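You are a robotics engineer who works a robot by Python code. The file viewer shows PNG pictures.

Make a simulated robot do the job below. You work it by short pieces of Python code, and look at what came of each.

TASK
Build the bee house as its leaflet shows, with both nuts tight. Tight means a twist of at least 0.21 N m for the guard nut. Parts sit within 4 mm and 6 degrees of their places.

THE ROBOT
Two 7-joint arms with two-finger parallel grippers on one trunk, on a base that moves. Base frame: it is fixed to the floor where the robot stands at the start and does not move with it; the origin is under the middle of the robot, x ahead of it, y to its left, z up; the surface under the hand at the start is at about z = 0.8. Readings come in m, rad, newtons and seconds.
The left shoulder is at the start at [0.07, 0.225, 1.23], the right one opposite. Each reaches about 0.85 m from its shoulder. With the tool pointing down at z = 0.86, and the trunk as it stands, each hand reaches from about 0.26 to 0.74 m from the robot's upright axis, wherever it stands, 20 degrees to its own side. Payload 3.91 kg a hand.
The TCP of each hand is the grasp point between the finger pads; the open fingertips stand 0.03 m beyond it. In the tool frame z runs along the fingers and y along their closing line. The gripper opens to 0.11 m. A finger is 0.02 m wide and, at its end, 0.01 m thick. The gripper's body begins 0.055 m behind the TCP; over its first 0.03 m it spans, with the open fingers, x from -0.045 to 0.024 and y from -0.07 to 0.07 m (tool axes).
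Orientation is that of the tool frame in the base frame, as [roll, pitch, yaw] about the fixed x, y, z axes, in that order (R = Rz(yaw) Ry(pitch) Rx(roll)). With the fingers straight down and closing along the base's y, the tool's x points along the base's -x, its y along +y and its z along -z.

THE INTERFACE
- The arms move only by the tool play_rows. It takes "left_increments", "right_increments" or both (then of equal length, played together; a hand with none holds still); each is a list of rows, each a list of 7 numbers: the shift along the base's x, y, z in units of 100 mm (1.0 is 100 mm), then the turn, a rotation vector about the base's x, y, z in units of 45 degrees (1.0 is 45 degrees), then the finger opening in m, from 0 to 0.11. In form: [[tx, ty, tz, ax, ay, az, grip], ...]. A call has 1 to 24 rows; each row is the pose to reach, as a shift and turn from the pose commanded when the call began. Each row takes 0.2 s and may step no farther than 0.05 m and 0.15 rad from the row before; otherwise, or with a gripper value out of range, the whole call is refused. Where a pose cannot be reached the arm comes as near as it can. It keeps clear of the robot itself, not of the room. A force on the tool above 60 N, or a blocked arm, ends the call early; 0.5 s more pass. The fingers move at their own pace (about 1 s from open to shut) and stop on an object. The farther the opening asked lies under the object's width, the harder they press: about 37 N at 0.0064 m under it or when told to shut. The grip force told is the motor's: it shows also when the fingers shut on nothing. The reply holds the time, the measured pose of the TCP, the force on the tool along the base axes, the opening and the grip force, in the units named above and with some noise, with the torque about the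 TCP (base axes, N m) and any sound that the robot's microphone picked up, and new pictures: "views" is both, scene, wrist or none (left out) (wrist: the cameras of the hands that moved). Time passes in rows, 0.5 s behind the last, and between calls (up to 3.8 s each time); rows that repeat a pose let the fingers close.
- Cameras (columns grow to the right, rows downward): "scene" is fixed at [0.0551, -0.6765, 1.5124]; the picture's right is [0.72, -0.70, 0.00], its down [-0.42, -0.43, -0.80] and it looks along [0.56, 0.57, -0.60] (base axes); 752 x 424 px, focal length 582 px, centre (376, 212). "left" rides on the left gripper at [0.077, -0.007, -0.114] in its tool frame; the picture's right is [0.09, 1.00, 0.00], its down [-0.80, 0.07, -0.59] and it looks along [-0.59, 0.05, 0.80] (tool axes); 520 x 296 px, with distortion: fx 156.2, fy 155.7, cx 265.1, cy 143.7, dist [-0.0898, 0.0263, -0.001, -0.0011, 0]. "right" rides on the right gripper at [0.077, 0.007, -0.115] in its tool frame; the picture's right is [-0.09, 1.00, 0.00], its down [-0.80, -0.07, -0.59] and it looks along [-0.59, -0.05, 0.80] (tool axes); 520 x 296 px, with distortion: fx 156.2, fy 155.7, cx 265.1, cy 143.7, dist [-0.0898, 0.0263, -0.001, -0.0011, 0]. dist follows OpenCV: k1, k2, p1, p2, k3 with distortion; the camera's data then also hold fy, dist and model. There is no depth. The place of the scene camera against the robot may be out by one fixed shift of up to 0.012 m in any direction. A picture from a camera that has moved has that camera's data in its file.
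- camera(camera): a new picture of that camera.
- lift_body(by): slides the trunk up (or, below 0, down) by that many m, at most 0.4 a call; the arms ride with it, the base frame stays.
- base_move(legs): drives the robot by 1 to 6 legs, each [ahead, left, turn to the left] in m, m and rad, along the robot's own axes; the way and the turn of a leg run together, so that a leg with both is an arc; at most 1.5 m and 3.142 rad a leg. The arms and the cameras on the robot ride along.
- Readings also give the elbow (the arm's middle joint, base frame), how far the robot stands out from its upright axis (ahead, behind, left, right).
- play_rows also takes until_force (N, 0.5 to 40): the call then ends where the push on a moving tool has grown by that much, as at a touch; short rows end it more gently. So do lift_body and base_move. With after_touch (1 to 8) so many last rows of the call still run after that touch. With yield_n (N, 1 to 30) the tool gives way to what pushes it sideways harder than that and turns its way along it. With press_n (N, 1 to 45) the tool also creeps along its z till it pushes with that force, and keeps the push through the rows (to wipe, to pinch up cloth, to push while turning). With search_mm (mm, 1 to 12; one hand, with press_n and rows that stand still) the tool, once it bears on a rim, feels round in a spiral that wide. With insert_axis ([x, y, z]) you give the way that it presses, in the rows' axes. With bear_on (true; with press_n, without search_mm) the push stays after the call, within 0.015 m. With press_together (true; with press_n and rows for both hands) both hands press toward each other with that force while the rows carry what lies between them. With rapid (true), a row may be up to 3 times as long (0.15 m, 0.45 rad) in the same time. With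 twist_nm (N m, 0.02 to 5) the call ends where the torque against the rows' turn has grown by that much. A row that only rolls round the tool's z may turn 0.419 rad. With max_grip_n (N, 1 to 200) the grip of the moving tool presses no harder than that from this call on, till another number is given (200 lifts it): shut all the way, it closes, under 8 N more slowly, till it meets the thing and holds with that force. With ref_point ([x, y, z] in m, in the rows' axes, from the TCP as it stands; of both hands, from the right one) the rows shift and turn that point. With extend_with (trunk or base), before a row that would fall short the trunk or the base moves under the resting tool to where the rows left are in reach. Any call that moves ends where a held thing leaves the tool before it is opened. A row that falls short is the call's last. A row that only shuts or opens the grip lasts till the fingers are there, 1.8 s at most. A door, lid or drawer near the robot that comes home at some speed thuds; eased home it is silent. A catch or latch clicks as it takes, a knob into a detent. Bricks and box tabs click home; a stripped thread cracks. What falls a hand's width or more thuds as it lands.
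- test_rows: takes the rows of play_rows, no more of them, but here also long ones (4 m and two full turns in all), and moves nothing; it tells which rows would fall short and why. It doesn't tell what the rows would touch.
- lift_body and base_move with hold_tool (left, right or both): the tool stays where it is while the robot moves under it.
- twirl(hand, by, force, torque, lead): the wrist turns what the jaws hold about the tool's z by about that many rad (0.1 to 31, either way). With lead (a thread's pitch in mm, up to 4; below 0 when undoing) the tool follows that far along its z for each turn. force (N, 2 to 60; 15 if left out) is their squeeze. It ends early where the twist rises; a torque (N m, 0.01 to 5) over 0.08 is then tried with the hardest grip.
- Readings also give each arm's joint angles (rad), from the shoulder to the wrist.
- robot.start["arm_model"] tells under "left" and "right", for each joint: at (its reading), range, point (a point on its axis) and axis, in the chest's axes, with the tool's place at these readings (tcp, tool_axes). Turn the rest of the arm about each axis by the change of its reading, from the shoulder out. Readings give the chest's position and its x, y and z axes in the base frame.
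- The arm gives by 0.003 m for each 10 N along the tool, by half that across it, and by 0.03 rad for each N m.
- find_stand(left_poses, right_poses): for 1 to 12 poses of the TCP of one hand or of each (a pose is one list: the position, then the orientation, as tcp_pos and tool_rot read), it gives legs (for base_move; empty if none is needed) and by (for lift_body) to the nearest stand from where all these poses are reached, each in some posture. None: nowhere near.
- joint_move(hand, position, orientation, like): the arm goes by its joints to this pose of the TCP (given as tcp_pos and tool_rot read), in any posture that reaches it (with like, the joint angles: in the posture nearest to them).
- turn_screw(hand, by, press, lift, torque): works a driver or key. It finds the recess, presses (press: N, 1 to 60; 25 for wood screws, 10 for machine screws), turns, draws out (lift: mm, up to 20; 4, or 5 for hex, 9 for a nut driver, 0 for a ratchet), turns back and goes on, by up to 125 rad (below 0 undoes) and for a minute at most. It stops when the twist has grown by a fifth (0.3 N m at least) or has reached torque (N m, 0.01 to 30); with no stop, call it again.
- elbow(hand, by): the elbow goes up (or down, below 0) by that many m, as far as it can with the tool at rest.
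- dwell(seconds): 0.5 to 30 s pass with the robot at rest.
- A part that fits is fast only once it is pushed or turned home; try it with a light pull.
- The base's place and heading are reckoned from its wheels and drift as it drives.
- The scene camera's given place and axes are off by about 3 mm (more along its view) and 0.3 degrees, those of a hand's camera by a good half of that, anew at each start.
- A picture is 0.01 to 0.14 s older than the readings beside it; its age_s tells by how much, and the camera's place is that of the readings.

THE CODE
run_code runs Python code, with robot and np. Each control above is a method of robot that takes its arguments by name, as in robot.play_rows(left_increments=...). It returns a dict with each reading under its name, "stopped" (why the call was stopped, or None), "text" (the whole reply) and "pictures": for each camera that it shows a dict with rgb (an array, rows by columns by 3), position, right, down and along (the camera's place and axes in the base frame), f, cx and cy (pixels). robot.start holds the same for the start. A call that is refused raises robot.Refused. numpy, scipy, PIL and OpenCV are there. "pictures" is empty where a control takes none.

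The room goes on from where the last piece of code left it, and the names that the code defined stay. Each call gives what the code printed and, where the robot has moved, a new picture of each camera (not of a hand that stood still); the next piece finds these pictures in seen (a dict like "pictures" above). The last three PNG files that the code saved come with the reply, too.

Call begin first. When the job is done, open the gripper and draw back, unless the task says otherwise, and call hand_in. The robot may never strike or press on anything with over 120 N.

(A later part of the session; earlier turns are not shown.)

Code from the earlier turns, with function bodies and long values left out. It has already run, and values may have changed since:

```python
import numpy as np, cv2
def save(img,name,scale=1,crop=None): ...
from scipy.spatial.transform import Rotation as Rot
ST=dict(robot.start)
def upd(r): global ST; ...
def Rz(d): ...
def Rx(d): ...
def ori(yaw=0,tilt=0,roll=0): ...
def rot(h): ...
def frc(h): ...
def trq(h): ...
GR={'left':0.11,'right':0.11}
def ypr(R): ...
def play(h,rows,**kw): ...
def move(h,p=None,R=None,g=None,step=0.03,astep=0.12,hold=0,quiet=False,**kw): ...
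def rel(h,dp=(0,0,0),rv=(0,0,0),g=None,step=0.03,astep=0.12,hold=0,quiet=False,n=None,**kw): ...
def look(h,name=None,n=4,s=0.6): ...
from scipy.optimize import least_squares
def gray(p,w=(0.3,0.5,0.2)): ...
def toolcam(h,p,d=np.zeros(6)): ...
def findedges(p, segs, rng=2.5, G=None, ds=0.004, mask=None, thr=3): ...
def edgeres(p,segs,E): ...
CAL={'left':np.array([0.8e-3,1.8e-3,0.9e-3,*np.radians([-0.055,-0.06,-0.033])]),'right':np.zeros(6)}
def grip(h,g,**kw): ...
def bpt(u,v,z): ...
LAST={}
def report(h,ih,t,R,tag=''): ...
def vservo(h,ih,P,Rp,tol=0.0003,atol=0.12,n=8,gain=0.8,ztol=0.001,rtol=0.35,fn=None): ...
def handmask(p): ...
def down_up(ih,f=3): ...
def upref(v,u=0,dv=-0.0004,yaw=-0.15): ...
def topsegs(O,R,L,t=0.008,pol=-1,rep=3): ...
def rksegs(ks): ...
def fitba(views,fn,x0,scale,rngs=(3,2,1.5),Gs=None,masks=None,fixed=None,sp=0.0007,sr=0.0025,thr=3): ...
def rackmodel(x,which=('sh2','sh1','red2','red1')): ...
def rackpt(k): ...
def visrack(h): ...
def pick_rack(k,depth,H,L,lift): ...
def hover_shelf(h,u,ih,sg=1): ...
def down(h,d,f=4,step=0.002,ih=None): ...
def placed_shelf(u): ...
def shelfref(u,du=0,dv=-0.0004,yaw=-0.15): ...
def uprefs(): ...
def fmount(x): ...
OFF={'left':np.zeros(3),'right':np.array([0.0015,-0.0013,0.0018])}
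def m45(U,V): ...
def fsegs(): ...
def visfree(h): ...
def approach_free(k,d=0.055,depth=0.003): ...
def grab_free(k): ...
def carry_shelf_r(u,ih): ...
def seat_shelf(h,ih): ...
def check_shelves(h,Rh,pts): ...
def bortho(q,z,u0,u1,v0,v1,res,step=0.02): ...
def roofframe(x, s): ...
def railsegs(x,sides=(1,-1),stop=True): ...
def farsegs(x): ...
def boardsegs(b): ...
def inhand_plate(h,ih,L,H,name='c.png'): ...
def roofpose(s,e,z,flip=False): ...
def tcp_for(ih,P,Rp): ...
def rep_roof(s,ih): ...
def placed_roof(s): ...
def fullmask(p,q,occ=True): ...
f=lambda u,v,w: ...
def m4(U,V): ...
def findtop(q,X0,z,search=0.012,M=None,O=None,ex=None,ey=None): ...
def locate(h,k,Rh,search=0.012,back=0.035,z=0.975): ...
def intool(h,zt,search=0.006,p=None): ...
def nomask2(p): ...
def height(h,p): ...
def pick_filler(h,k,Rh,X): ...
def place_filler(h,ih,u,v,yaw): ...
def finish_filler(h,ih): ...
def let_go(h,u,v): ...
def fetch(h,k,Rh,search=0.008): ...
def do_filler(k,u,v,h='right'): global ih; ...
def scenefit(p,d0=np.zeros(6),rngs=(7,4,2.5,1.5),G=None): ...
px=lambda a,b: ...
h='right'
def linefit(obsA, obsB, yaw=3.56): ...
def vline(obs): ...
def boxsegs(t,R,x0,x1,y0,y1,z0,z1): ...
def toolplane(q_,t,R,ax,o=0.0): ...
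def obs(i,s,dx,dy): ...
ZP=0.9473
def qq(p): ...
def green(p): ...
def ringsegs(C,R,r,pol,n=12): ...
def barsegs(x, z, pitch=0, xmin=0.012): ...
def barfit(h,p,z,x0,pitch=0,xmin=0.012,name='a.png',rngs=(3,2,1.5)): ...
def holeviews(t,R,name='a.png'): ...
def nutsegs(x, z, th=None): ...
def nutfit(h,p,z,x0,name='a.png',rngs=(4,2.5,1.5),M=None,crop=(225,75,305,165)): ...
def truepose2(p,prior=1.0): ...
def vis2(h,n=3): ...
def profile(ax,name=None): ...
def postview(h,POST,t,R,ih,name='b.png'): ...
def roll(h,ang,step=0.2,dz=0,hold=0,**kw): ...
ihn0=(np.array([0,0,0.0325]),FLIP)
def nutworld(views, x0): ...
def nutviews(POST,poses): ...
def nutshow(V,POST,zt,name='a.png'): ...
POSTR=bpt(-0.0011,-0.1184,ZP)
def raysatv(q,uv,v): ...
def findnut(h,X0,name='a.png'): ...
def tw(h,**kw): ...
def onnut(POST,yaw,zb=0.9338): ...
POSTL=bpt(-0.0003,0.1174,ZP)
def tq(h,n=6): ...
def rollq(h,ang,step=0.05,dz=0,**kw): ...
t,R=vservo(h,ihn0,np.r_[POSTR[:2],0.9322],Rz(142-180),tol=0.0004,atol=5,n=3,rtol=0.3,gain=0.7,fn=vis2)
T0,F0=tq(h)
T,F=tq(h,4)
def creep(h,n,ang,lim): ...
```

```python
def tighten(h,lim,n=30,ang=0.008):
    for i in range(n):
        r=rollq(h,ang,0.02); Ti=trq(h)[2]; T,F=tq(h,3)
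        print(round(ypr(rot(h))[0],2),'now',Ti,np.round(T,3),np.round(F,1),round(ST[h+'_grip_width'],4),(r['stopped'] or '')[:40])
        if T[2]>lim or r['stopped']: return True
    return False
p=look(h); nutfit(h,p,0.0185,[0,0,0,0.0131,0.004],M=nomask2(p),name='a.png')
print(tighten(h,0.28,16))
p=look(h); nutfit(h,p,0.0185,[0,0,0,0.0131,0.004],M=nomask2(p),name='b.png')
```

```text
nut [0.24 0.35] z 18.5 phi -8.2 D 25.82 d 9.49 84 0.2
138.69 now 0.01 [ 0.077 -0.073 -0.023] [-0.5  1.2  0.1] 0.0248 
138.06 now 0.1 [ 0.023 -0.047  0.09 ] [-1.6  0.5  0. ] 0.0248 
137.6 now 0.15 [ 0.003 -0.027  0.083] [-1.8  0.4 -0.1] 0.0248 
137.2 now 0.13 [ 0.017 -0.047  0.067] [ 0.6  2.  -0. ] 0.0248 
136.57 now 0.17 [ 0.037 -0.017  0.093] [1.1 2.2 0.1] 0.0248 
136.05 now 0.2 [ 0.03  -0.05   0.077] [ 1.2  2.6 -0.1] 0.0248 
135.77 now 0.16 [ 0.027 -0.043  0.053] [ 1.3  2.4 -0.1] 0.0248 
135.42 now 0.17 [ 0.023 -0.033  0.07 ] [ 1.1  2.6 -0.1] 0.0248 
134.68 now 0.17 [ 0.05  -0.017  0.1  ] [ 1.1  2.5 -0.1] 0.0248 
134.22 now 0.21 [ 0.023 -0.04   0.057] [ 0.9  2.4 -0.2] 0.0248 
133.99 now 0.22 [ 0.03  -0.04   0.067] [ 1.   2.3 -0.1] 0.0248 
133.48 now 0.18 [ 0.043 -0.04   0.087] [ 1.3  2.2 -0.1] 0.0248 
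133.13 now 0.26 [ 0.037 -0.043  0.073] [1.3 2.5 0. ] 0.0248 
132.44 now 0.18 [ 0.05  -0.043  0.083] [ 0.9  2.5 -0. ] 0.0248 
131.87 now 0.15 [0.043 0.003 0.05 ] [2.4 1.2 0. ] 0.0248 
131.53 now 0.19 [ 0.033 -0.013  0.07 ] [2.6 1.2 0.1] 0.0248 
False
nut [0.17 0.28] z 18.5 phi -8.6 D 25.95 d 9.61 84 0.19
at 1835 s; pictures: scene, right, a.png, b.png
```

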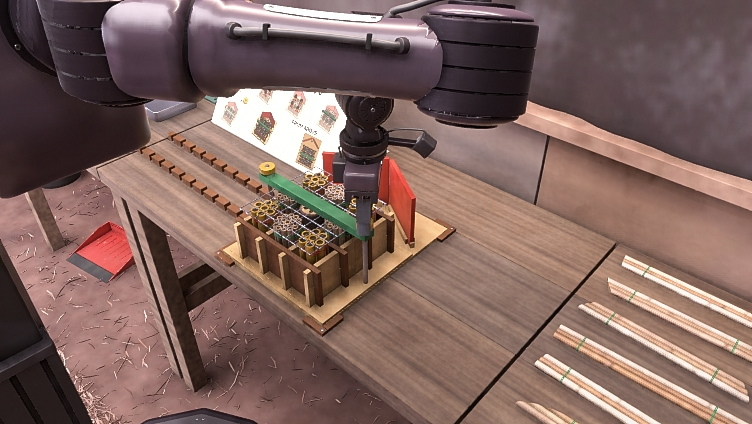

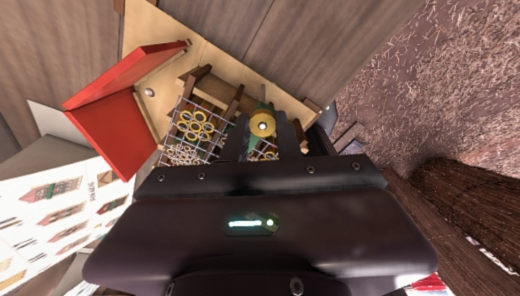

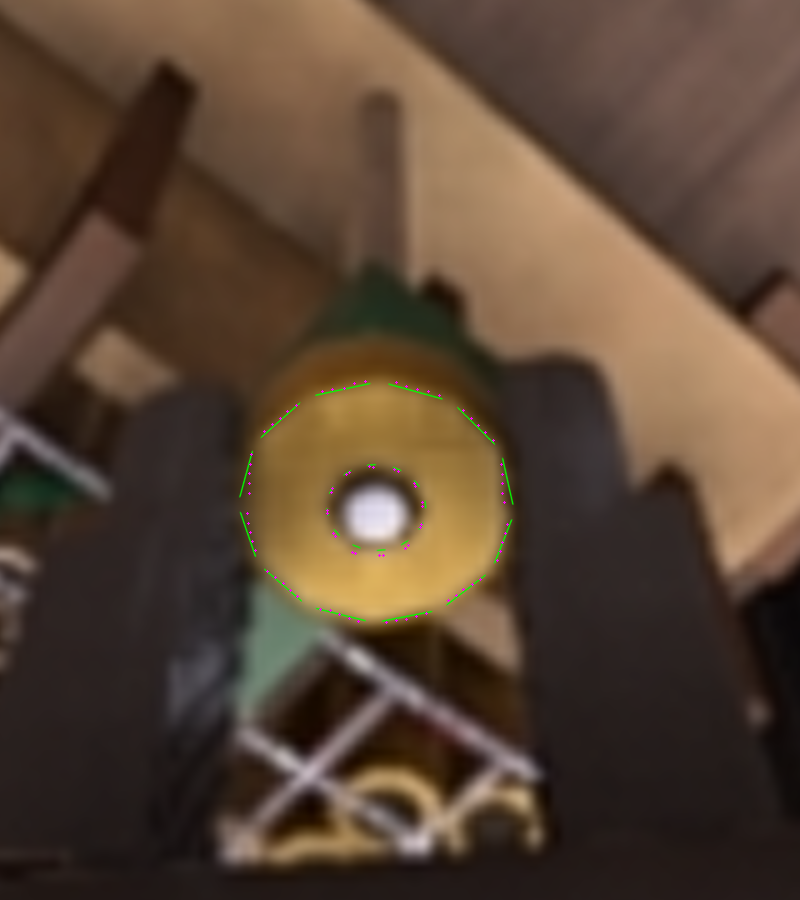

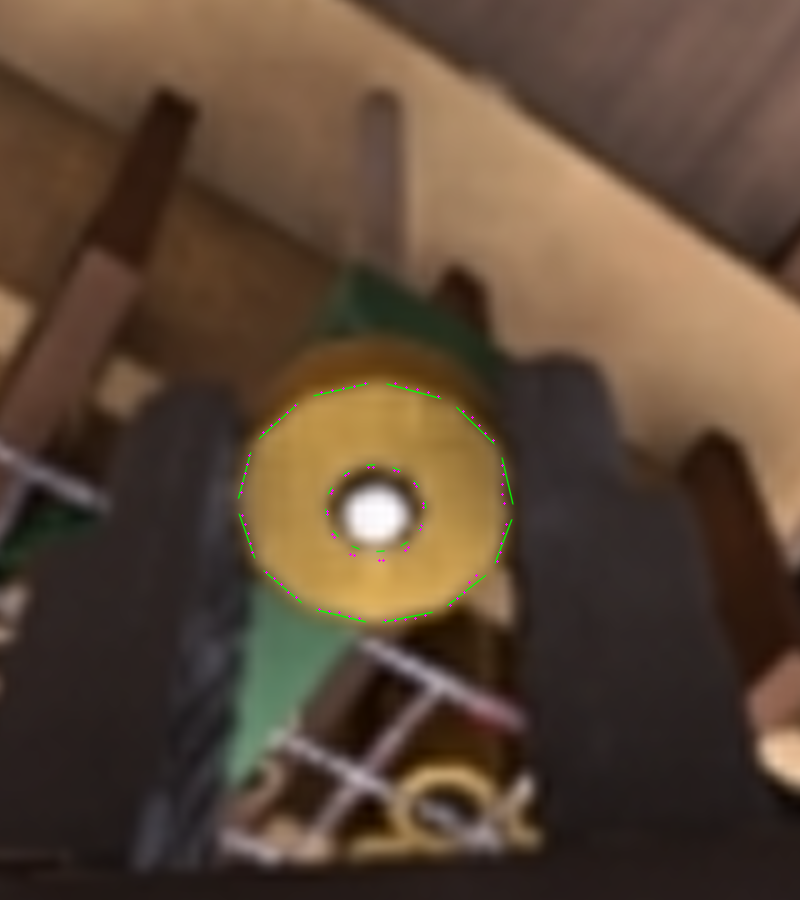

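```python
def stage(h,tw_,ang=0.3,step=0.0125):
    T0,_=tq(h,3); y0=ypr(rot(h))[0]
    r=rollq(h,ang,step,twist_nm=round(float(tw_-T0[2]),3))
    print('start',round(T0[2],3),'limit',tw_,'turned',round(y0-ypr(rot(h))[0],2),'end',trq(h),frc(h),round(ST[h+'_grip_width'],4),(r['stopped'] or 'no stop')[:70]); return r
for i in range(3):
    r=stage(h,0.24)
    if r['stopped']: break
for i in range(3):
    r=stage(h,0.28)
    if r['stopped']: break
print(r['text'].split('chest axes')[1])
p=look(h); nutfit(h,p,0.0185,[0,0,-8,0.0131,0.004],M=nomask2(p),name='b.png')
```

```text
start 0.067 limit 0.24 turned 16.96 end [-0.01  0.    0.1 ] [ 0.1 -2.   0.6] 0.0248 no stop
start 0.063 limit 0.24 turned 16.73 end [ 0.   -0.01  0.24] [0.5 0.6 1.8] 0.0248 no stop
start 0.07 limit 0.24 turned 3.72 end [ 0.05 -0.03  0.06] [-0.1  0.9  0.7] 0.0252 stopped in row 7 (right hand): the torque grew by the amount asked; th
start 0.033 limit 0.28 turned 0.17 end [ 0.01 -0.06 -0.04] [ 0.6 -1.2  0.1] 0.0252 stopped in row 3 (right hand): the torque grew by the amount asked; th
: [[1.0, 0.0032, -0.0035], [-0.0032, 1.0, -0.0004], [0.0034, 0.0004, 1.0]]
stopped in row 3 (right hand): the torque grew by the amount asked; the commanded pose is now the measured one
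nut [0.46 0.25] z 18.5 phi -8.9 D 25.97 d 9.58 84 0.2
at 1864 s; pictures: scene, right, b.png
```

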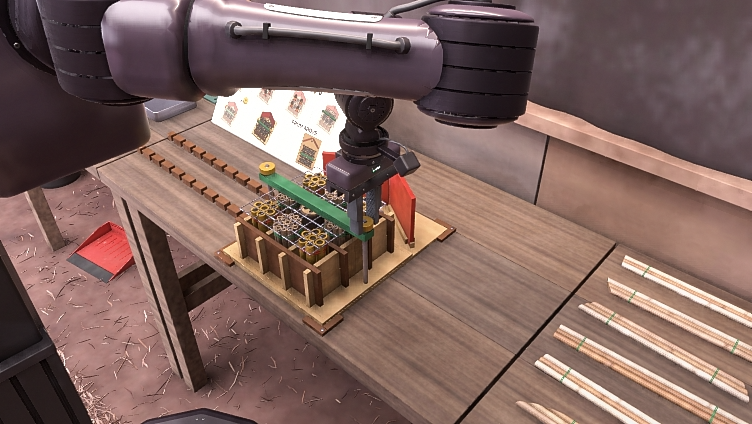

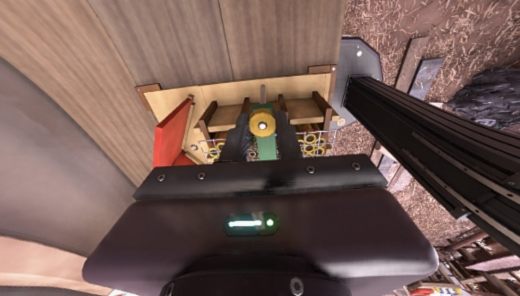

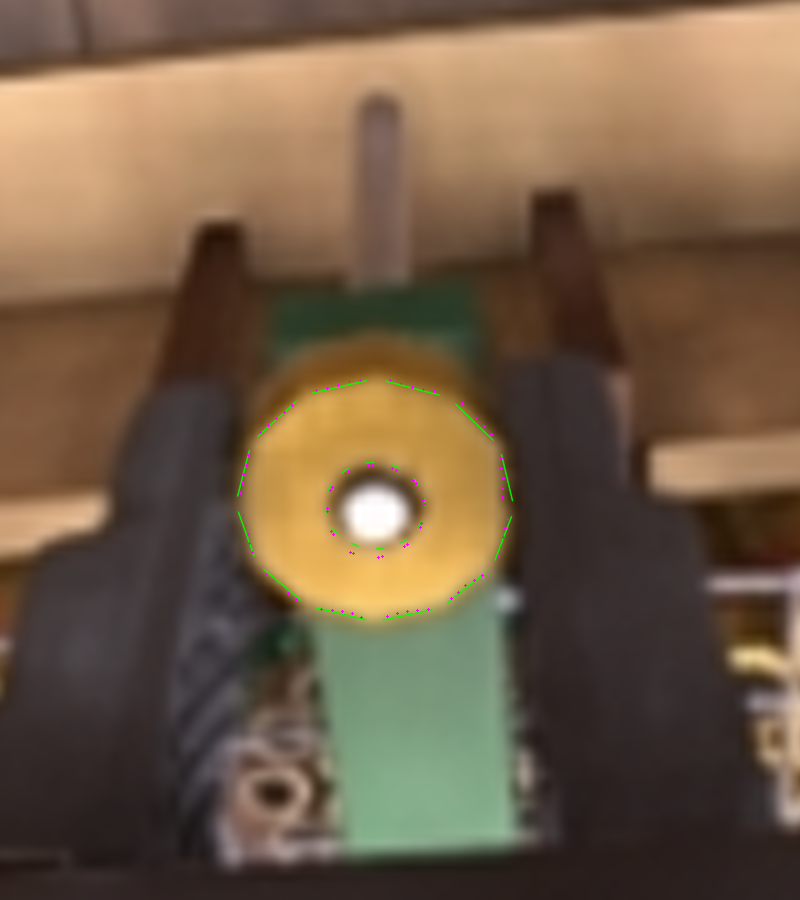

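```python
grip(h,0.038); roll(h,-0.78)
r=robot.elbow(hand=h,by=0.05); upd(r)
t,R=vservo(h,ihn0,np.r_[POSTR[:2],0.9318],Rz(138.56-180),tol=0.0004,atol=3,n=5,rtol=0.35,gain=0.7,fn=vis2)
def nutphase(h,z=0.0185):
    p=look(h); best=None
    for ph in(-10,0,10):
        tc=toolcam(h,p,CAL[h]); G=gray(p,(0.7,0.7,-0.6)); x=np.array([0,0,ph,0.0131,0.004]); M=handmask(p)
        for rg in(3,2,1.5):
            E=findedges(tc,nutsegs(x,z)[:12],rg,G=G,mask=M,ds=0.0007,thr=6)
            x=least_squares(lambda x:np.r_[edgeres(tc,nutsegs(x,z)[:12],E),x[4]-0.004],x,loss='soft_l1',f_scale=0.3,x_scale=[1e-3,1e-3,3,1e-3,1e-3]).x
        c=np.mean(edgeres(tc,nutsegs(x,z)[:12],E)**2)
        if best is None or c<best[0]: best=(c,x)
    x=best[1]; w=(ypr(p['R'])[0]-x[2])%30; print('nut in tool',np.round(x[:2]*1e3,2),'world phase',round(w,1),'res',round(best[0]**.5,2)); return w
nutphase(h)
r=tw(h,by=3.0,force=25,torque=0.30,lead=0.5)
nutphase(h)
t,R=vis2(h); report(h,ihn0,t,R); postview(h,POSTR,t,R,ihn0); print(ST['right_joint angles'])
```

```text
right t 1866.0 p [ 0.5389 -0.1524  0.9646] ytr [138.12   0.57   0.38] F [ 0.5  0.3 -0.4] T [-0.01 -0.05  0.  ] w 0.0379 gf 0.2 stop None
  >> right joints allow a turn about the tool's z of: [2.618, -3.316]
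  err [-0.24 -0.96 -0.92] [-0.14 -0.27  0.67]
  err [0.36 0.07 0.45] [-0.13 -0.23  0.22]
nut in tool [ 0.58 -0.39] world phase 11.9 res 0.13
right t 1880.9 p [ 0.5402 -0.1538  0.9647] ytr [137.49   0.57   0.66] F [-0.3  0.   0.8] T [ 0.   -0.02  0.02] w 0.0402 gf 0.0 stop the twist at the wrist rose to the torque asked for
  >> fingers rolled: 0.017 | strokes: 2 | stopped: the twist at the wrist rose to the torque asked for
nut in tool [0.35 0.55] world phase 12.7 res 0.11
 part uvz [  -0.1  -118.26  932.51] rot [-46.23   0.38  -0.25]
[1.759, 0.84, -2.161, 2.08, -1.121, -0.093, 0.353]
at 1882 s; pictures: scene, right, b.png
```

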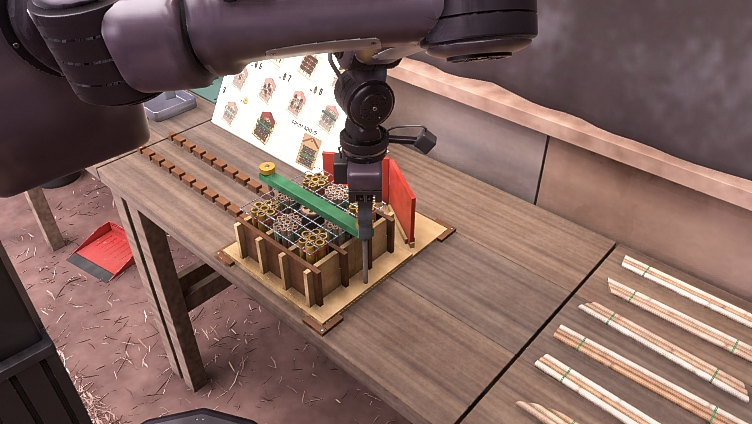

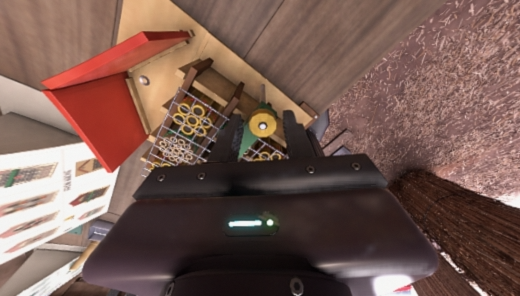

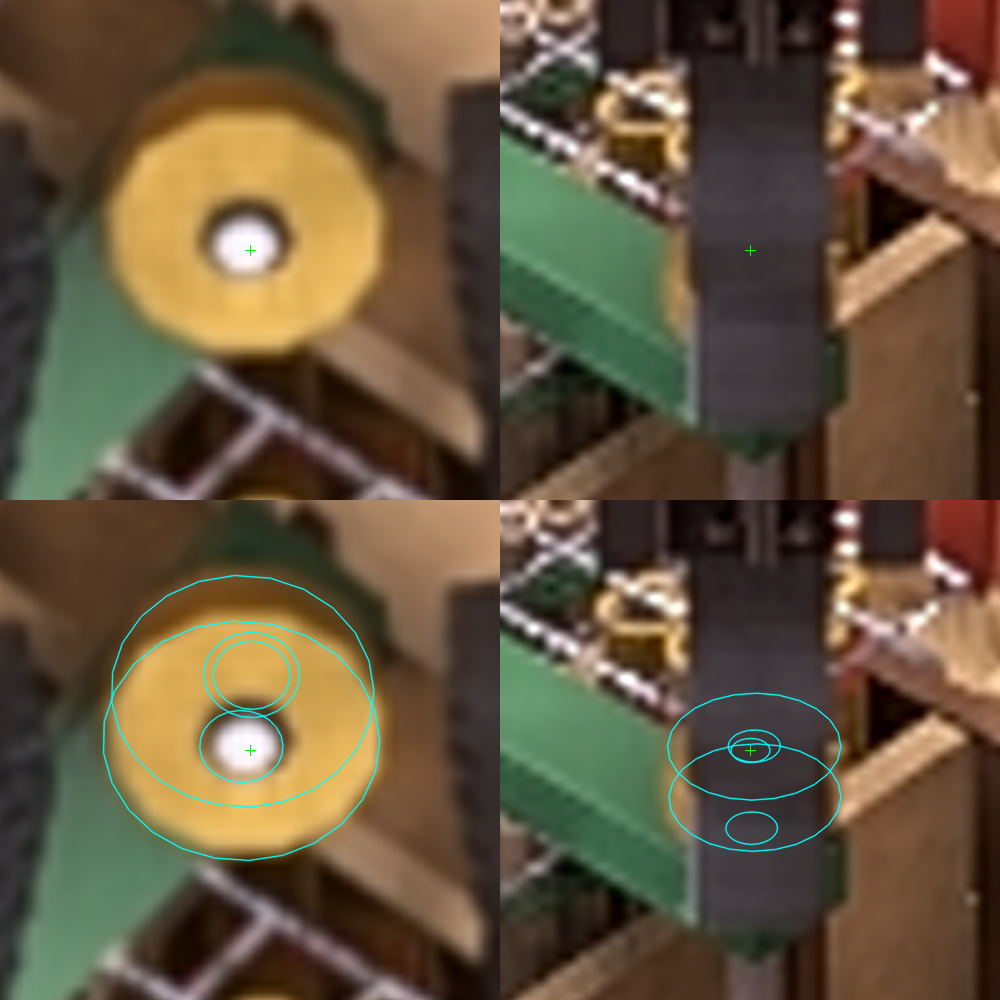

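```python
t,R=vservo(h,ihn0,np.r_[POSTR[:2],0.9318],Rz(160-180),tol=0.0004,atol=3,n=4,rtol=0.35,gain=0.7,fn=vis2)
w0=nutphase(h)
grip(h,0.0,max_grip_n=200); rel(h,hold=1,quiet=True); print(tq(h,3),ST[h+'_grip_width'])
for L_ in(0.27,0.30,0.30,0.33,0.33):
    r=stage(h,L_,0.2,0.0085)
nutphase(h)
```

```text
err [-0.93 -0.19 -0.82] [ 0.02 -0.46 22.64]
  err [-0.08 -0.4  -0.38] [ 0.32 -0.2   7.06]
  err [0.35 0.59 1.09] [ 0.02 -0.26  2.29]
  err [ 0.28 -0.29 -0.2 ] [-0.28  0.02  0.75]
nut in tool [ 1.18 -0.2 ] world phase 12.9 res 0.35
(array([ 0.0333, -0.0033, -0.0067]), array([0.5967, 0.6633, 0.0133])) 0.0268
start 0.01 limit 0.27 turned 11.46 end [ 0.02 -0.03 -0.04] [-0.5  0.9 -2.4] 0.026 no stop
start -0.027 limit 0.3 turned 9.34 end [ 0.02 -0.01 -0.02] [-1.7  0.2  0. ] 0.025 stopped in row 22 (right hand): the torque grew by the amount asked; t
start -0.003 limit 0.3 turned 0.23 end [-0.03  0.02  0.01] [ 1.2 -1.5  0.4] 0.025 stopped in row 3 (right hand): the torque grew by the amount asked; th
start 0.017 limit 0.33 turned 0.11 end [-0.01 -0.04  0.01] [ 0.1 -0.7  0. ] 0.025 stopped in row 4 (right hand): the torque grew by the amount asked; th
start 0.013 limit 0.33 turned 0.17 end [ 0.02 -0.08  0.06] [-1.2  0.1  1.4] 0.0248 stopped in row 4 (right hand): the torque grew by the amount asked; th
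nut in tool [0.43 0.37] world phase 13.3 res 0.11
at 1914 s; pictures: scene, right
```

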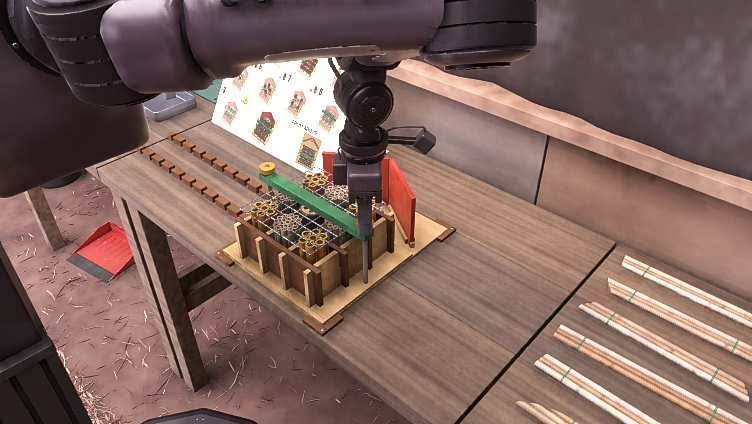

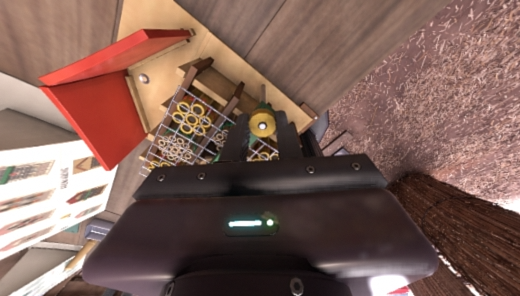

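```python
def heldtest(h,n=6,ang=0.007,lim=0.28):
    for i in range(n):
        r=rollq(h,ang,0.02); Ti=trq(h)[2]; L_=[]
        for k in range(3): upd(robot.dwell(seconds=0.5)); L_.append(trq(h)[2])
        print(round(ypr(rot(h))[0],2),'now',Ti,L_,round(ST[h+'_grip_width'],4),(r['stopped'] or '')[:40])
        if np.mean(L_)>lim-0.03 or Ti>lim+0.04 or r['stopped']: break
heldtest(h)
nutphase(h)
```

```text
138.29 now 0.29 [np.float64(0.28), np.float64(0.27), np.float64(0.24)] 0.0248 
nut in tool [0.43 0.42] world phase 12.7 res 0.11
at 1916 s; pictures: scene
```

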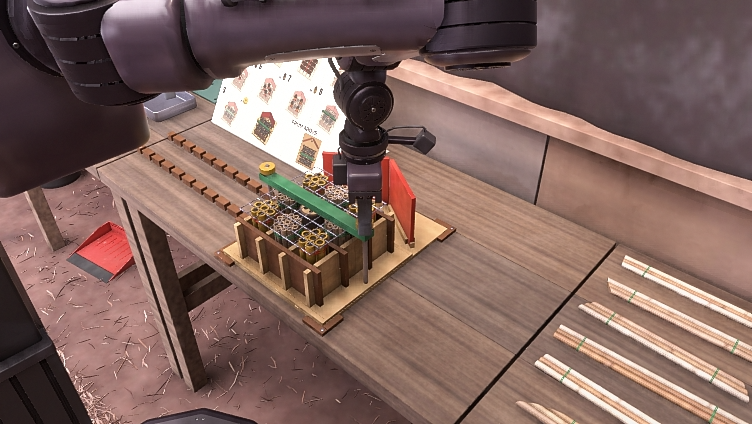

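```python
rollq(h,-0.006,0.02); print(tq(h,2)); grip(h,0.040)
r=rel(h,(0,0,0.045),until_force=4,quiet=True)
move(h,bpt(0,0,1.02),ori(180),quiet=True)
r=robot.elbow(hand=h,by=0.05); upd(r)
if onnut(POSTL,228.56,0.9320):
    nutphase(h)
    r=tw(h,by=7.0,force=20,torque=0.20,lead=0.5)
    nutphase(h)
    t,R=vis2(h); report(h,ihn0,t,R); postview(h,POSTL,t,R,ihn0); print(ST['right_joint angles'])
```

```text
(array([ 0.03 , -0.035,  0.015]), array([-1.49 ,  0.265, -0.155]))
  err [ 0.4   0.5  -8.43] [ 0.19 -0.35 -0.1 ]
  err [ 0.21  0.62 -0.37] [-0.18 -0.07 -0.07]
  err [0.82 1.03 0.37] [-0.16  0.03 -0.15]
  err [-0.62  0.4  -0.86] [-0.23 -0.08 -0.08]
  err [-0.09 -0.7   0.04] [-0.17 -0.04 -0.1 ]
  err [-0.24 -0.44 -0.71] [0.25 0.01 0.31]
  err [0.5  0.14 0.13] [0.18 0.12 0.26]
  err [-0.57  0.29 -0.09] [-0.25 -0.06 -0.03]
nut [ 0.12 -0.12] z 18.0 phi 1.5 D 25.79 d 8.96 73 0.16
[1.876, -0.054, -2.213, 1.815, -0.862, 0.148, -0.592] [-0.08  0.06 -0.13]
nut in tool [-0.13 -0.13] world phase 16.8 res 0.24
right t 1948.0 p [0.5242 0.0821 0.9628] ytr [-155.99    0.34   -0.03] F [ 0.8 -0.6 -0.3] T [0.02 0.   0.04] w 0.0423 gf 0.1 stop the twist at the wrist rose to the torque asked for
  >> fingers rolled: 0.384 | strokes: 2 | stopped: the twist at the wrist rose to the torque asked for
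nut in tool [ 0.61 -0.24] world phase 15.1 res 0.26
 part uvz [ -0.53 117.22 931.68] rot [20.36  0.27  0.05]
[1.803, -0.009, -2.142, 1.798, -0.965, 0.108, -0.215]
at 1949 s; pictures: scene, right, a.png, b.png
```

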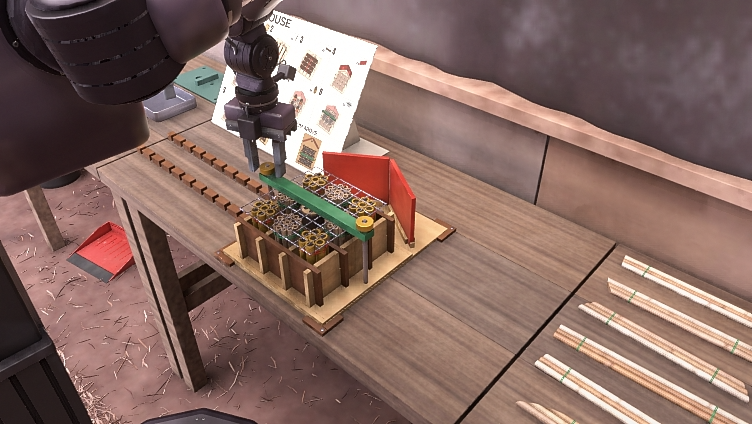

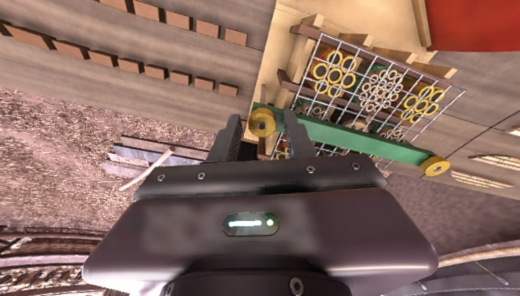

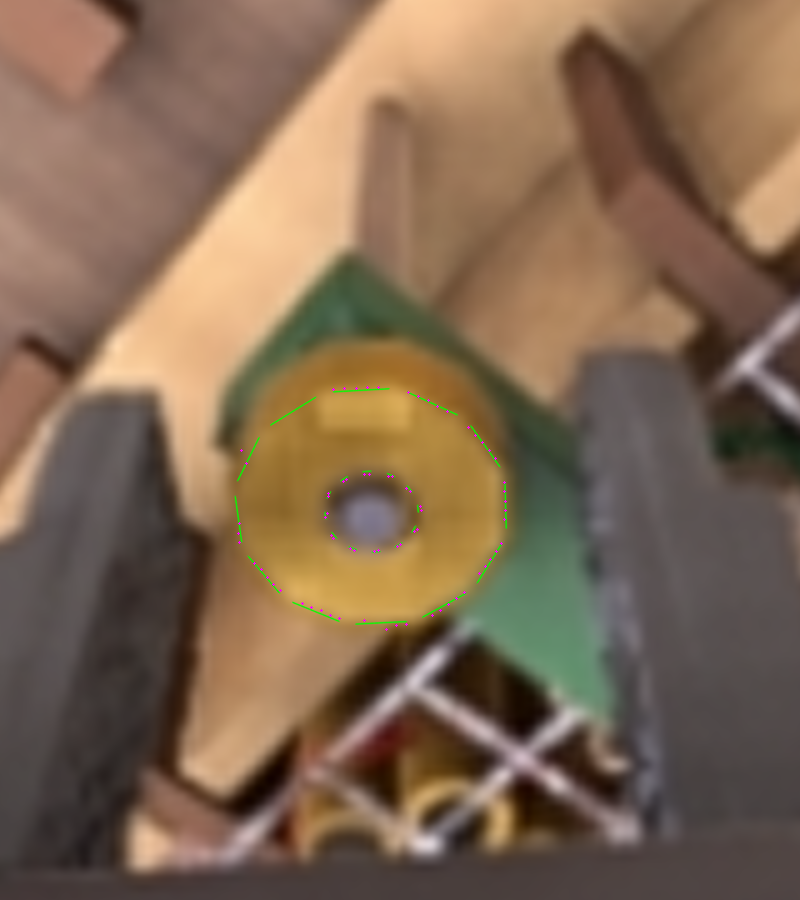

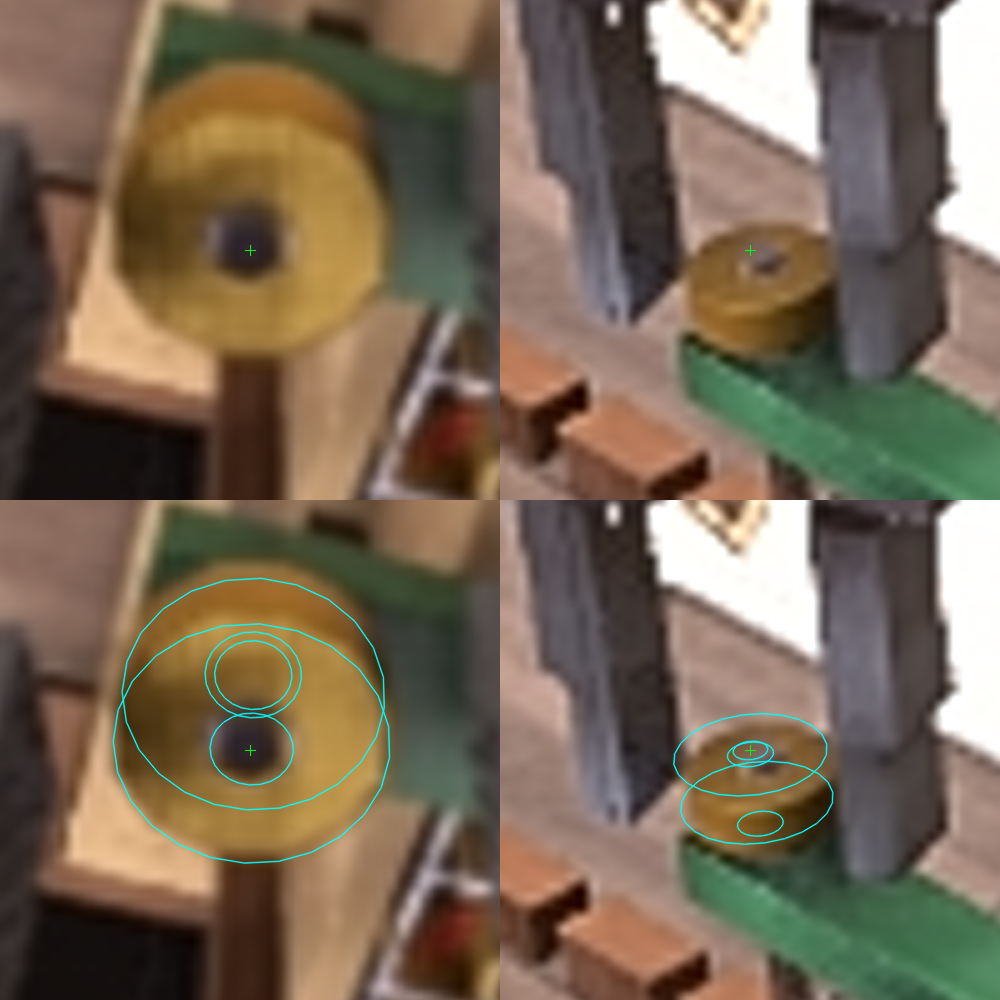

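```python
grip(h,0.0,max_grip_n=200); rel(h,hold=1,quiet=True); print(tq(h,3),ST[h+'_grip_width'])
for L_ in(0.27,0.30,0.33):
    for i in range(6):
        y0=ypr(rot(h))[0]; r=stage(h,L_,0.25,0.0105)
        if r['stopped'] and abs(y0-ypr(rot(h))[0])<0.6: break
nutphase(h)
heldtest(h)
nutphase(h)
```

```text
(array([ 0.0367,  0.    , -0.0067]), array([-2.32  , -0.7533,  2.0467])) 0.025
start 0.0 limit 0.27 turned 0.34 end [ 0.05 -0.01 -0.03] [-2.3 -0.5 -0.2] 0.025 stopped in row 3 (right hand): the torque grew by the amount asked; th
start -0.03 limit 0.3 turned 0.63 end [ 0.   -0.03 -0.05] [-2.7 -1.3  0. ] 0.025 stopped in row 4 (right hand): the torque grew by the amount asked; th
start -0.02 limit 0.3 turned 0.46 end [-0.03  0.04 -0.07] [-1.5 -1.2 -0.2] 0.025 stopped in row 4 (right hand): the torque grew by the amount asked; th
start -0.047 limit 0.33 turned 1.43 end [ 0.02  0.06 -0.05] [-1.1 -2.   0.6] 0.025 stopped in row 4 (right hand): the torque grew by the amount asked; th
start 0.023 limit 0.33 turned 0.34 end [-0.02  0.01 -0.05] [-0.8 -0.6 -0.4] 0.025 stopped in row 3 (right hand): the torque grew by the amount asked; th
nut in tool [-7.9   0.87] world phase 12.2 res 0.19
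-159.09 now -0.04 [np.float64(0.21), np.float64(0.21), np.float64(0.11)] 0.025 
-159.09 now 0.11 [np.float64(0.11), np.float64(0.1), np.float64(0.2)] 0.025 
-159.37 now 0.26 [np.float64(0.21), np.float64(0.15), np.float64(0.17)] 0.025 
-159.89 now 0.22 [np.float64(0.14), np.float64(0.11), np.float64(0.14)] 0.025 
-160.35 now 0.24 [np.float64(0.25), np.float64(0.15), np.float64(0.13)] 0.025 
-160.63 now 0.29 [np.float64(0.2), np.float64(0.18), np.float64(0.1)] 0.025 
nut in tool [-352.18  181.22] world phase 9.3 res 0.23
at 1978 s; pictures: scene, right
```

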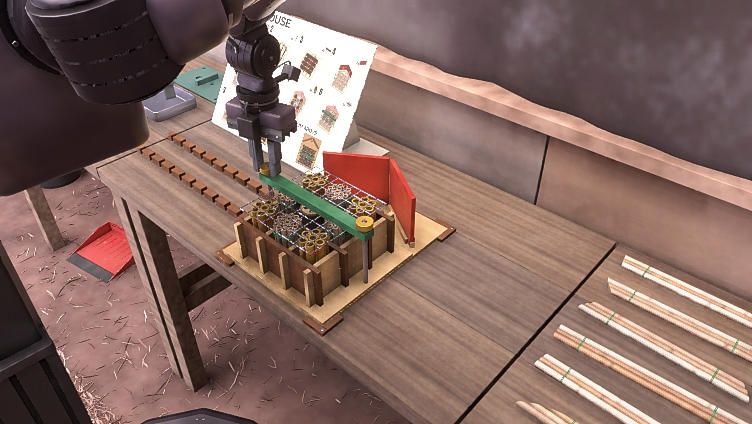

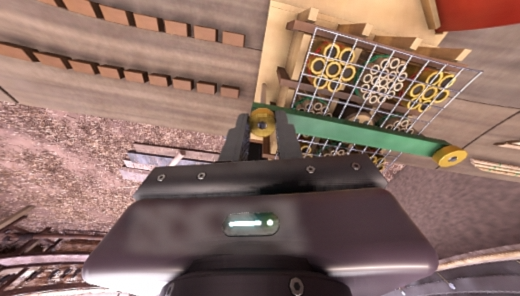

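```python
def heldtest2(h,n,ang,hold=0.26,peak=0.40):
    for i in range(n):
        r=rollq(h,ang,0.0125); Ti=trq(h)[2]; L_=[]
        for k in range(3): upd(robot.dwell(seconds=0.5)); L_.append(float(trq(h)[2]))
        print(round(ypr(rot(h))[0],2),'now',Ti,L_,round(ST[h+'_grip_width'],4),np.round(ST[h+'_mean force'],1),r['text'].split('chest axes')[1].split('\n')[1:])
        if np.mean(L_)>hold or Ti>peak or r['stopped']: return True
    return False
print(heldtest2(h,14,0.02))
p=look(h); save(p['rgb'],'a.png',10,(225,75,305,165))
```

```text
-162.12 now 0.42 [0.25, 0.17, 0.17] 0.0253 [-2.9  0.9  2.4] []
True
at 1981 s; pictures: scene, a.png
```

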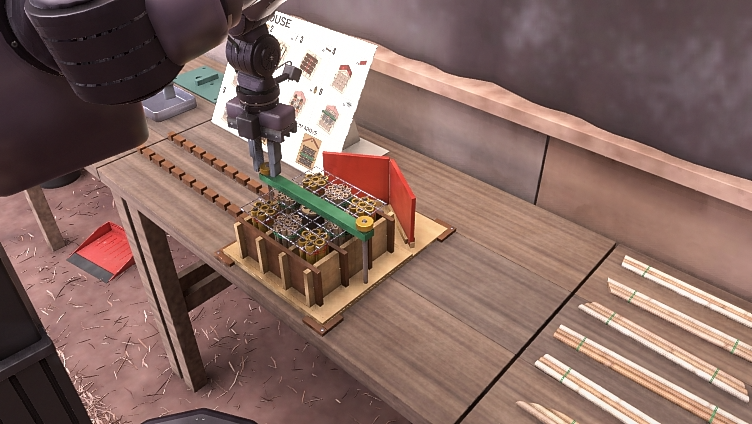

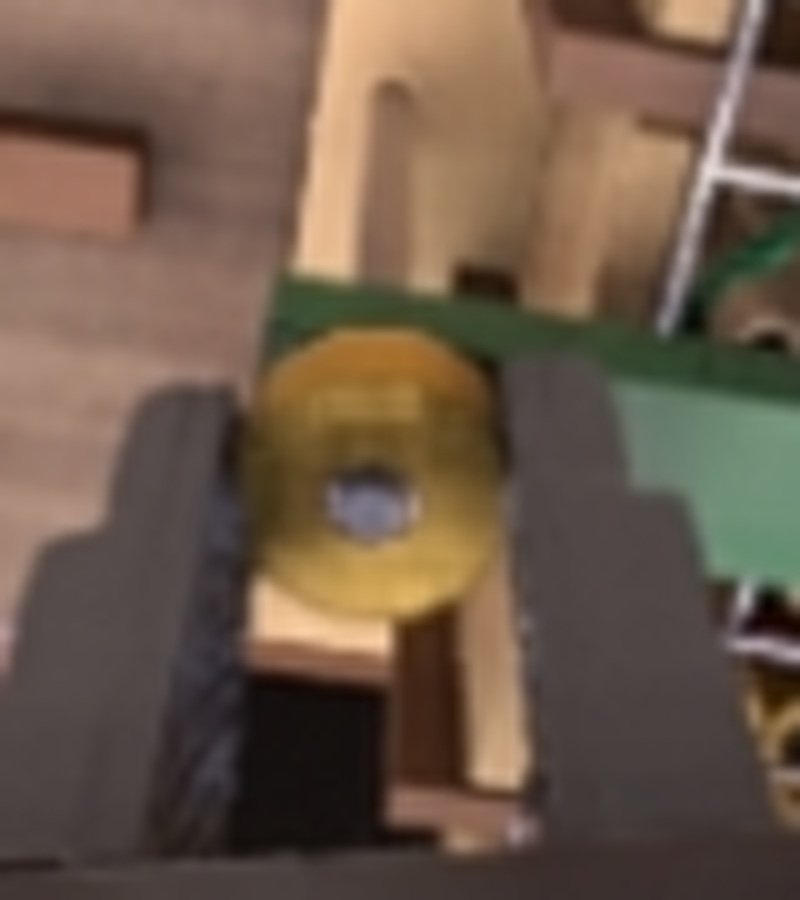

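```python
rollq(h,-0.005,0.02); grip(h,0.040)
for i in range(2): nutphase(h)
roll(h,-0.53)
for i in range(2): nutphase(h)
rel(h,(0,0,0.04),until_force=4,quiet=True); grip(h,0.07)
V=nutviews(POSTL,[((0.0,0.0,1.0),228.56),((0.02,-0.06,1.0),228.56),((0,-0.03,1.0),273.56)])
for ph in(0,10,20): x=nutworld(V,np.r_[POSTL[:2],0.9465,ph,0.0131])
nutshow(V,POSTL,x[2])
```

```text
nut in tool [ 0.52 -0.04] world phase 13.9 res 0.37
nut in tool [ 0.54 -0.12] world phase 13.6 res 0.39
right t 1984.1 p [0.5253 0.0799 0.9623] ytr [-131.47    0.4    -0.72] F [0.2 0.2 1. ] T [ 0.    0.03 -0.03] w 0.0398 gf 0.1 stop None
  >> right joints allow a turn about the tool's z of: [3.84, -2.094]
nut in tool [0.85 0.41] world phase 13.3 res 0.26
nut in tool [0.7 0.3] world phase 22.0 res 0.28
nut top [  0.4  117.37 946.22] phi 8.7 D 26.53 [24, 24, 24] 0.12
nut top [  0.44 117.39 946.39] phi 11.0 D 26.47 [24, 24, 24] 0.12
nut top [  0.43 117.37 946.37] phi 12.5 D 26.49 [24, 24, 24] 0.12
at 1993 s; pictures: scene, right, a.png
```

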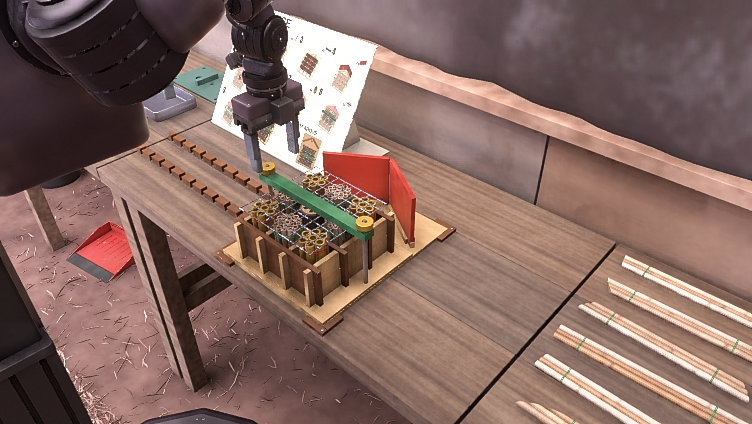

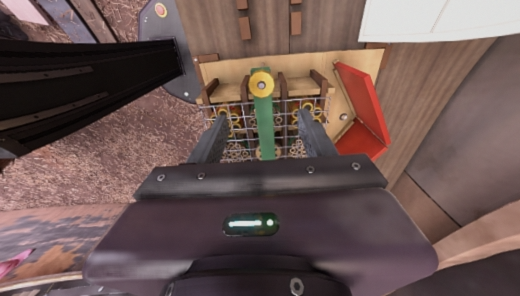

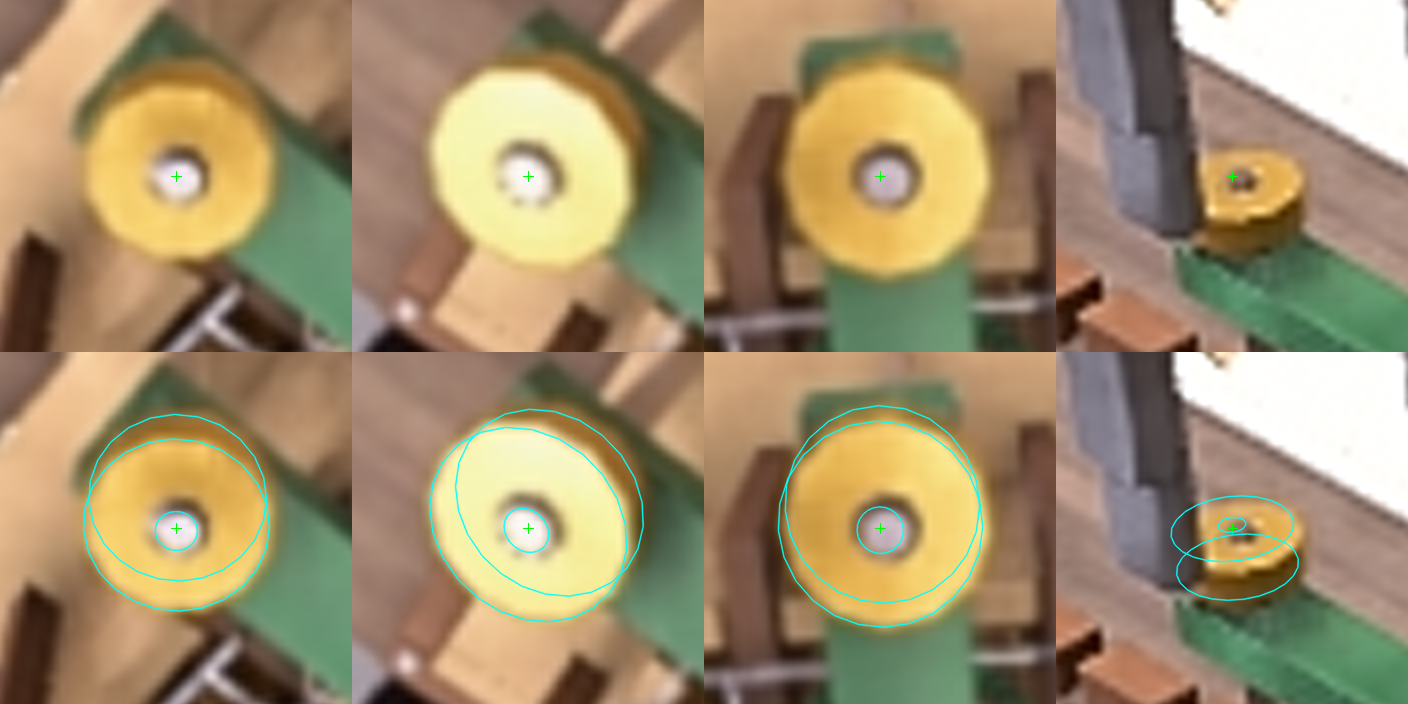

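```python
POSTL=bpt(0.0003,0.1174,ZP)
if onnut(POSTL,228.56,0.9318):
    roll(h,np.radians(ypr(rot(h))[0]+158.5))
    grip(h,0.0,max_grip_n=200); rel(h,hold=1,quiet=True); print(tq(h,3),ST[h+'_grip_width'])
    print(heldtest2(h,10,0.008,0.25,0.37))
```

```text
err [-0.16 -0.06 -8.72] [-0.27 -0.18 -0.46]
  err [-0.32 -0.77 -0.42] [0.11 0.06 0.05]
  err [-0.34 -0.54 -0.41] [0.11 0.07 0.01]
  err [-0.01 -0.15  0.31] [0.13 0.07 0.09]
nut [-0.65  0.14] z 18.0 phi 2.1 D 26.06 d 8.72 75 0.22
[1.84, -0.04, -2.18, 1.799, -0.916, 0.127, -0.609] [ 0.21 -0.07 -0.33]
right t 2001.4 p [0.5247 0.0824 0.9615] ytr [-158.46   -0.      0.21] F [ 0.4 -0.2  0.2] T [-0.03  0.01  0.  ] w 0.0399 gf 0.1 stop None
  >> right joints allow a turn about the tool's z of: [3.316, -2.618]
(array([ 0.0367, -0.01  , -0.03  ]), array([ 2.2767, -1.4933,  2.06  ])) 0.0252
-158.86 now 0.02 [0.01, -0.01, 0.0] 0.0251 [ 2.8 -1.3  1.9] []
-159.32 now 0.1 [0.0, -0.01, 0.02] 0.0251 [1.1 1.  1.7] []
-159.77 now 0.13 [0.12, 0.06, 0.08] 0.0251 [1.  1.4 1.9] []
-160.12 now 0.18 [0.11, 0.11, 0.04] 0.0254 [ 3.3 -0.2  1.7] []
-160.46 now 0.21 [0.15, 0.15, 0.13] 0.0254 [ 2.8 -0.4  2.1] []
-160.98 now 0.19 [0.17, 0.13, 0.06] 0.0254 [ 1.8  1.4 -0.3] []
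-161.55 now 0.23 [0.13, 0.14, 0.09] 0.0254 [ 2.8 -1.1  2. ] []
-161.78 now 0.25 [0.14, 0.15, 0.13] 0.0254 [ 2.8 -0.5  1.8] []
-162.24 now 0.31 [0.23, 0.14, 0.21] 0.0254 [1.8 1.4 1.8] []
-162.7 now 0.23 [0.28, 0.16, 0.17] 0.0254 [ 2.7 -0.   1.8] []
False
at 2022 s; pictures: scene, right, a.png
```

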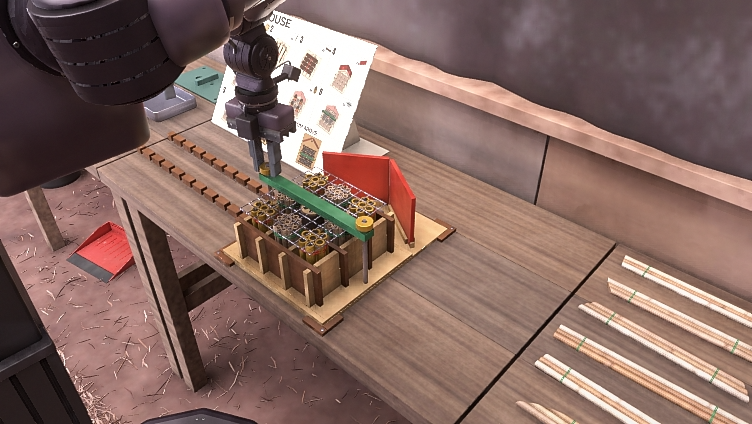

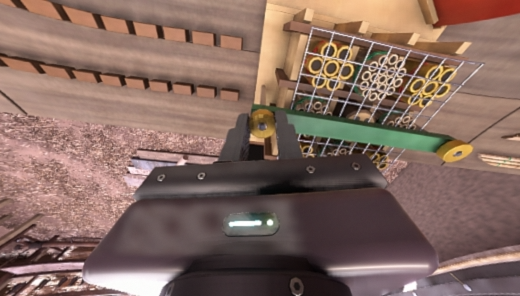

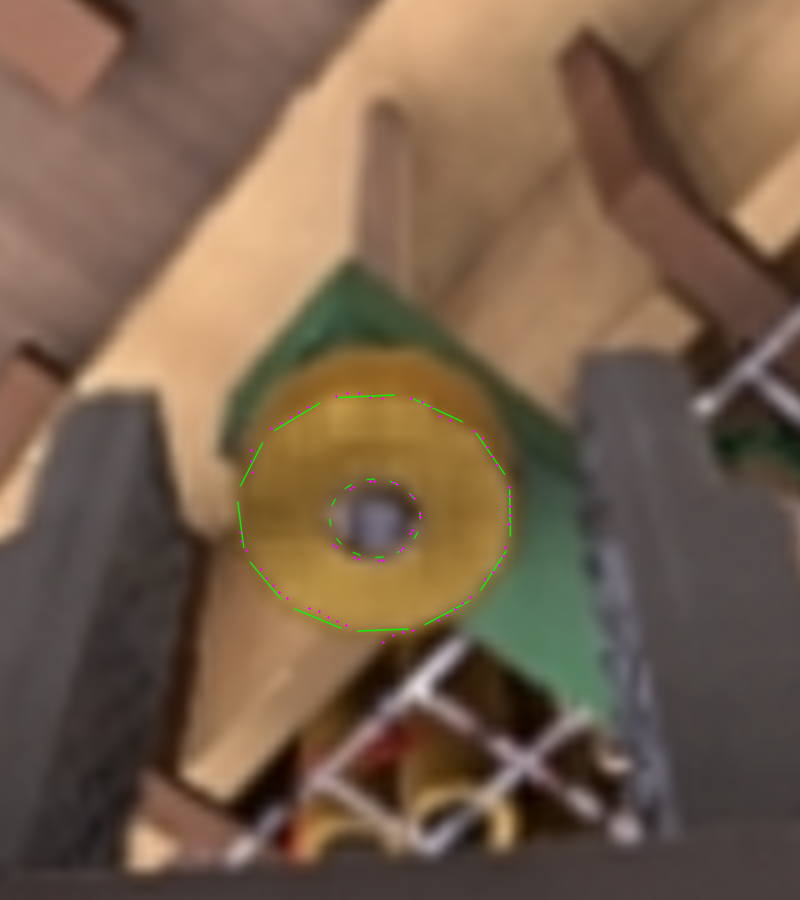

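```python
r=rollq(h,0.0125,0.0125); print('peak',trq(h))
rollq(h,-0.004,0.02); grip(h,0.040)
roll(h,np.radians(ypr(rot(h))[0]+131.44))
p=look(h); x=nutfit(h,p,0.018,[0,0,0,0.0131,0.004],name='a.png'); print('phase',(ypr(p['R'])[0]-x[2])%30)
rel(h,(0,0,0.05),until_force=4,quiet=True); grip(h,0.10)
FV=[]
for (u,v,z,yaw) in [(0.0,0.06,1.03,228.56),(-0.03,0.0,1.06,183.56),(0.08,0.0,1.05,183.56),(0.02,-0.06,1.03,138.56),(0.0,-0.07,1.03,93.56)]:
    r=move(h,bpt(u,v,z)-OFF[h],ori(yaw),quiet=True)
    t,R=vis2(h); p=LAST[h]; FV.append(p)
    print(np.round((t-p['tcp'])*1e3,1),np.round(np.degrees(Rot.from_matrix(R@p['R'].T).as_rotvec()),2),len(p['E']))
save(np.vstack([cv2.resize(FV[i]['rgb'][:170,60:460],None,fx=3.5,fy=3.5,interpolation=cv2.INTER_CUBIC) for i in(1,2)]),'b.png')
x=nutworld([FV[i]['q'] for i in(1,3,4)],np.r_[POSTR[:2],0.9465,12,0.0131])
x=nutworld([FV[i]['q'] for i in(0,1)],np.r_[POSTL[:2],0.9465,12,0.0131])
```

```text
peak [ 0.08 -0.06  0.3 ]
right t 2025.2 p [0.5256 0.0828 0.9606] ytr [-131.64    0.11    0.26] F [-0.6  0.6 -0.1] T [0.04 0.   0.01] w 0.0399 gf 0.1 stop None
  >> right joints allow a turn about the tool's z of: [3.84, -2.094]
nut [-0.3   0.21] z 18.0 phi 1.2 D 26.23 d 8.75 77 0.17
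phase 16.93588389251127
[-0.8 -3.6  2. ] [ 0.29 -0.32  0.01] 96
[-0.3 -2.7  0. ] [-0.02 -0.14  0.11] 65
[-0.8 -2.8  1.2] [-0.04 -0.09  0.11] 99
[-0.9 -3.   1.2] [ 0.04 -0.24  0.01] 92
[ 0.  -3.2  0.9] [0.05 0.24 0.01] 144
nut top [  -0.05 -118.25  946.11] phi 12.4 D 26.63 [24, 24, 24] 0.1
nut top [  0.02 117.15 944.16] phi 10.4 D 27.36 [24, 24] 0.12
at 2040 s; pictures: scene, right, a.png, b.png
```

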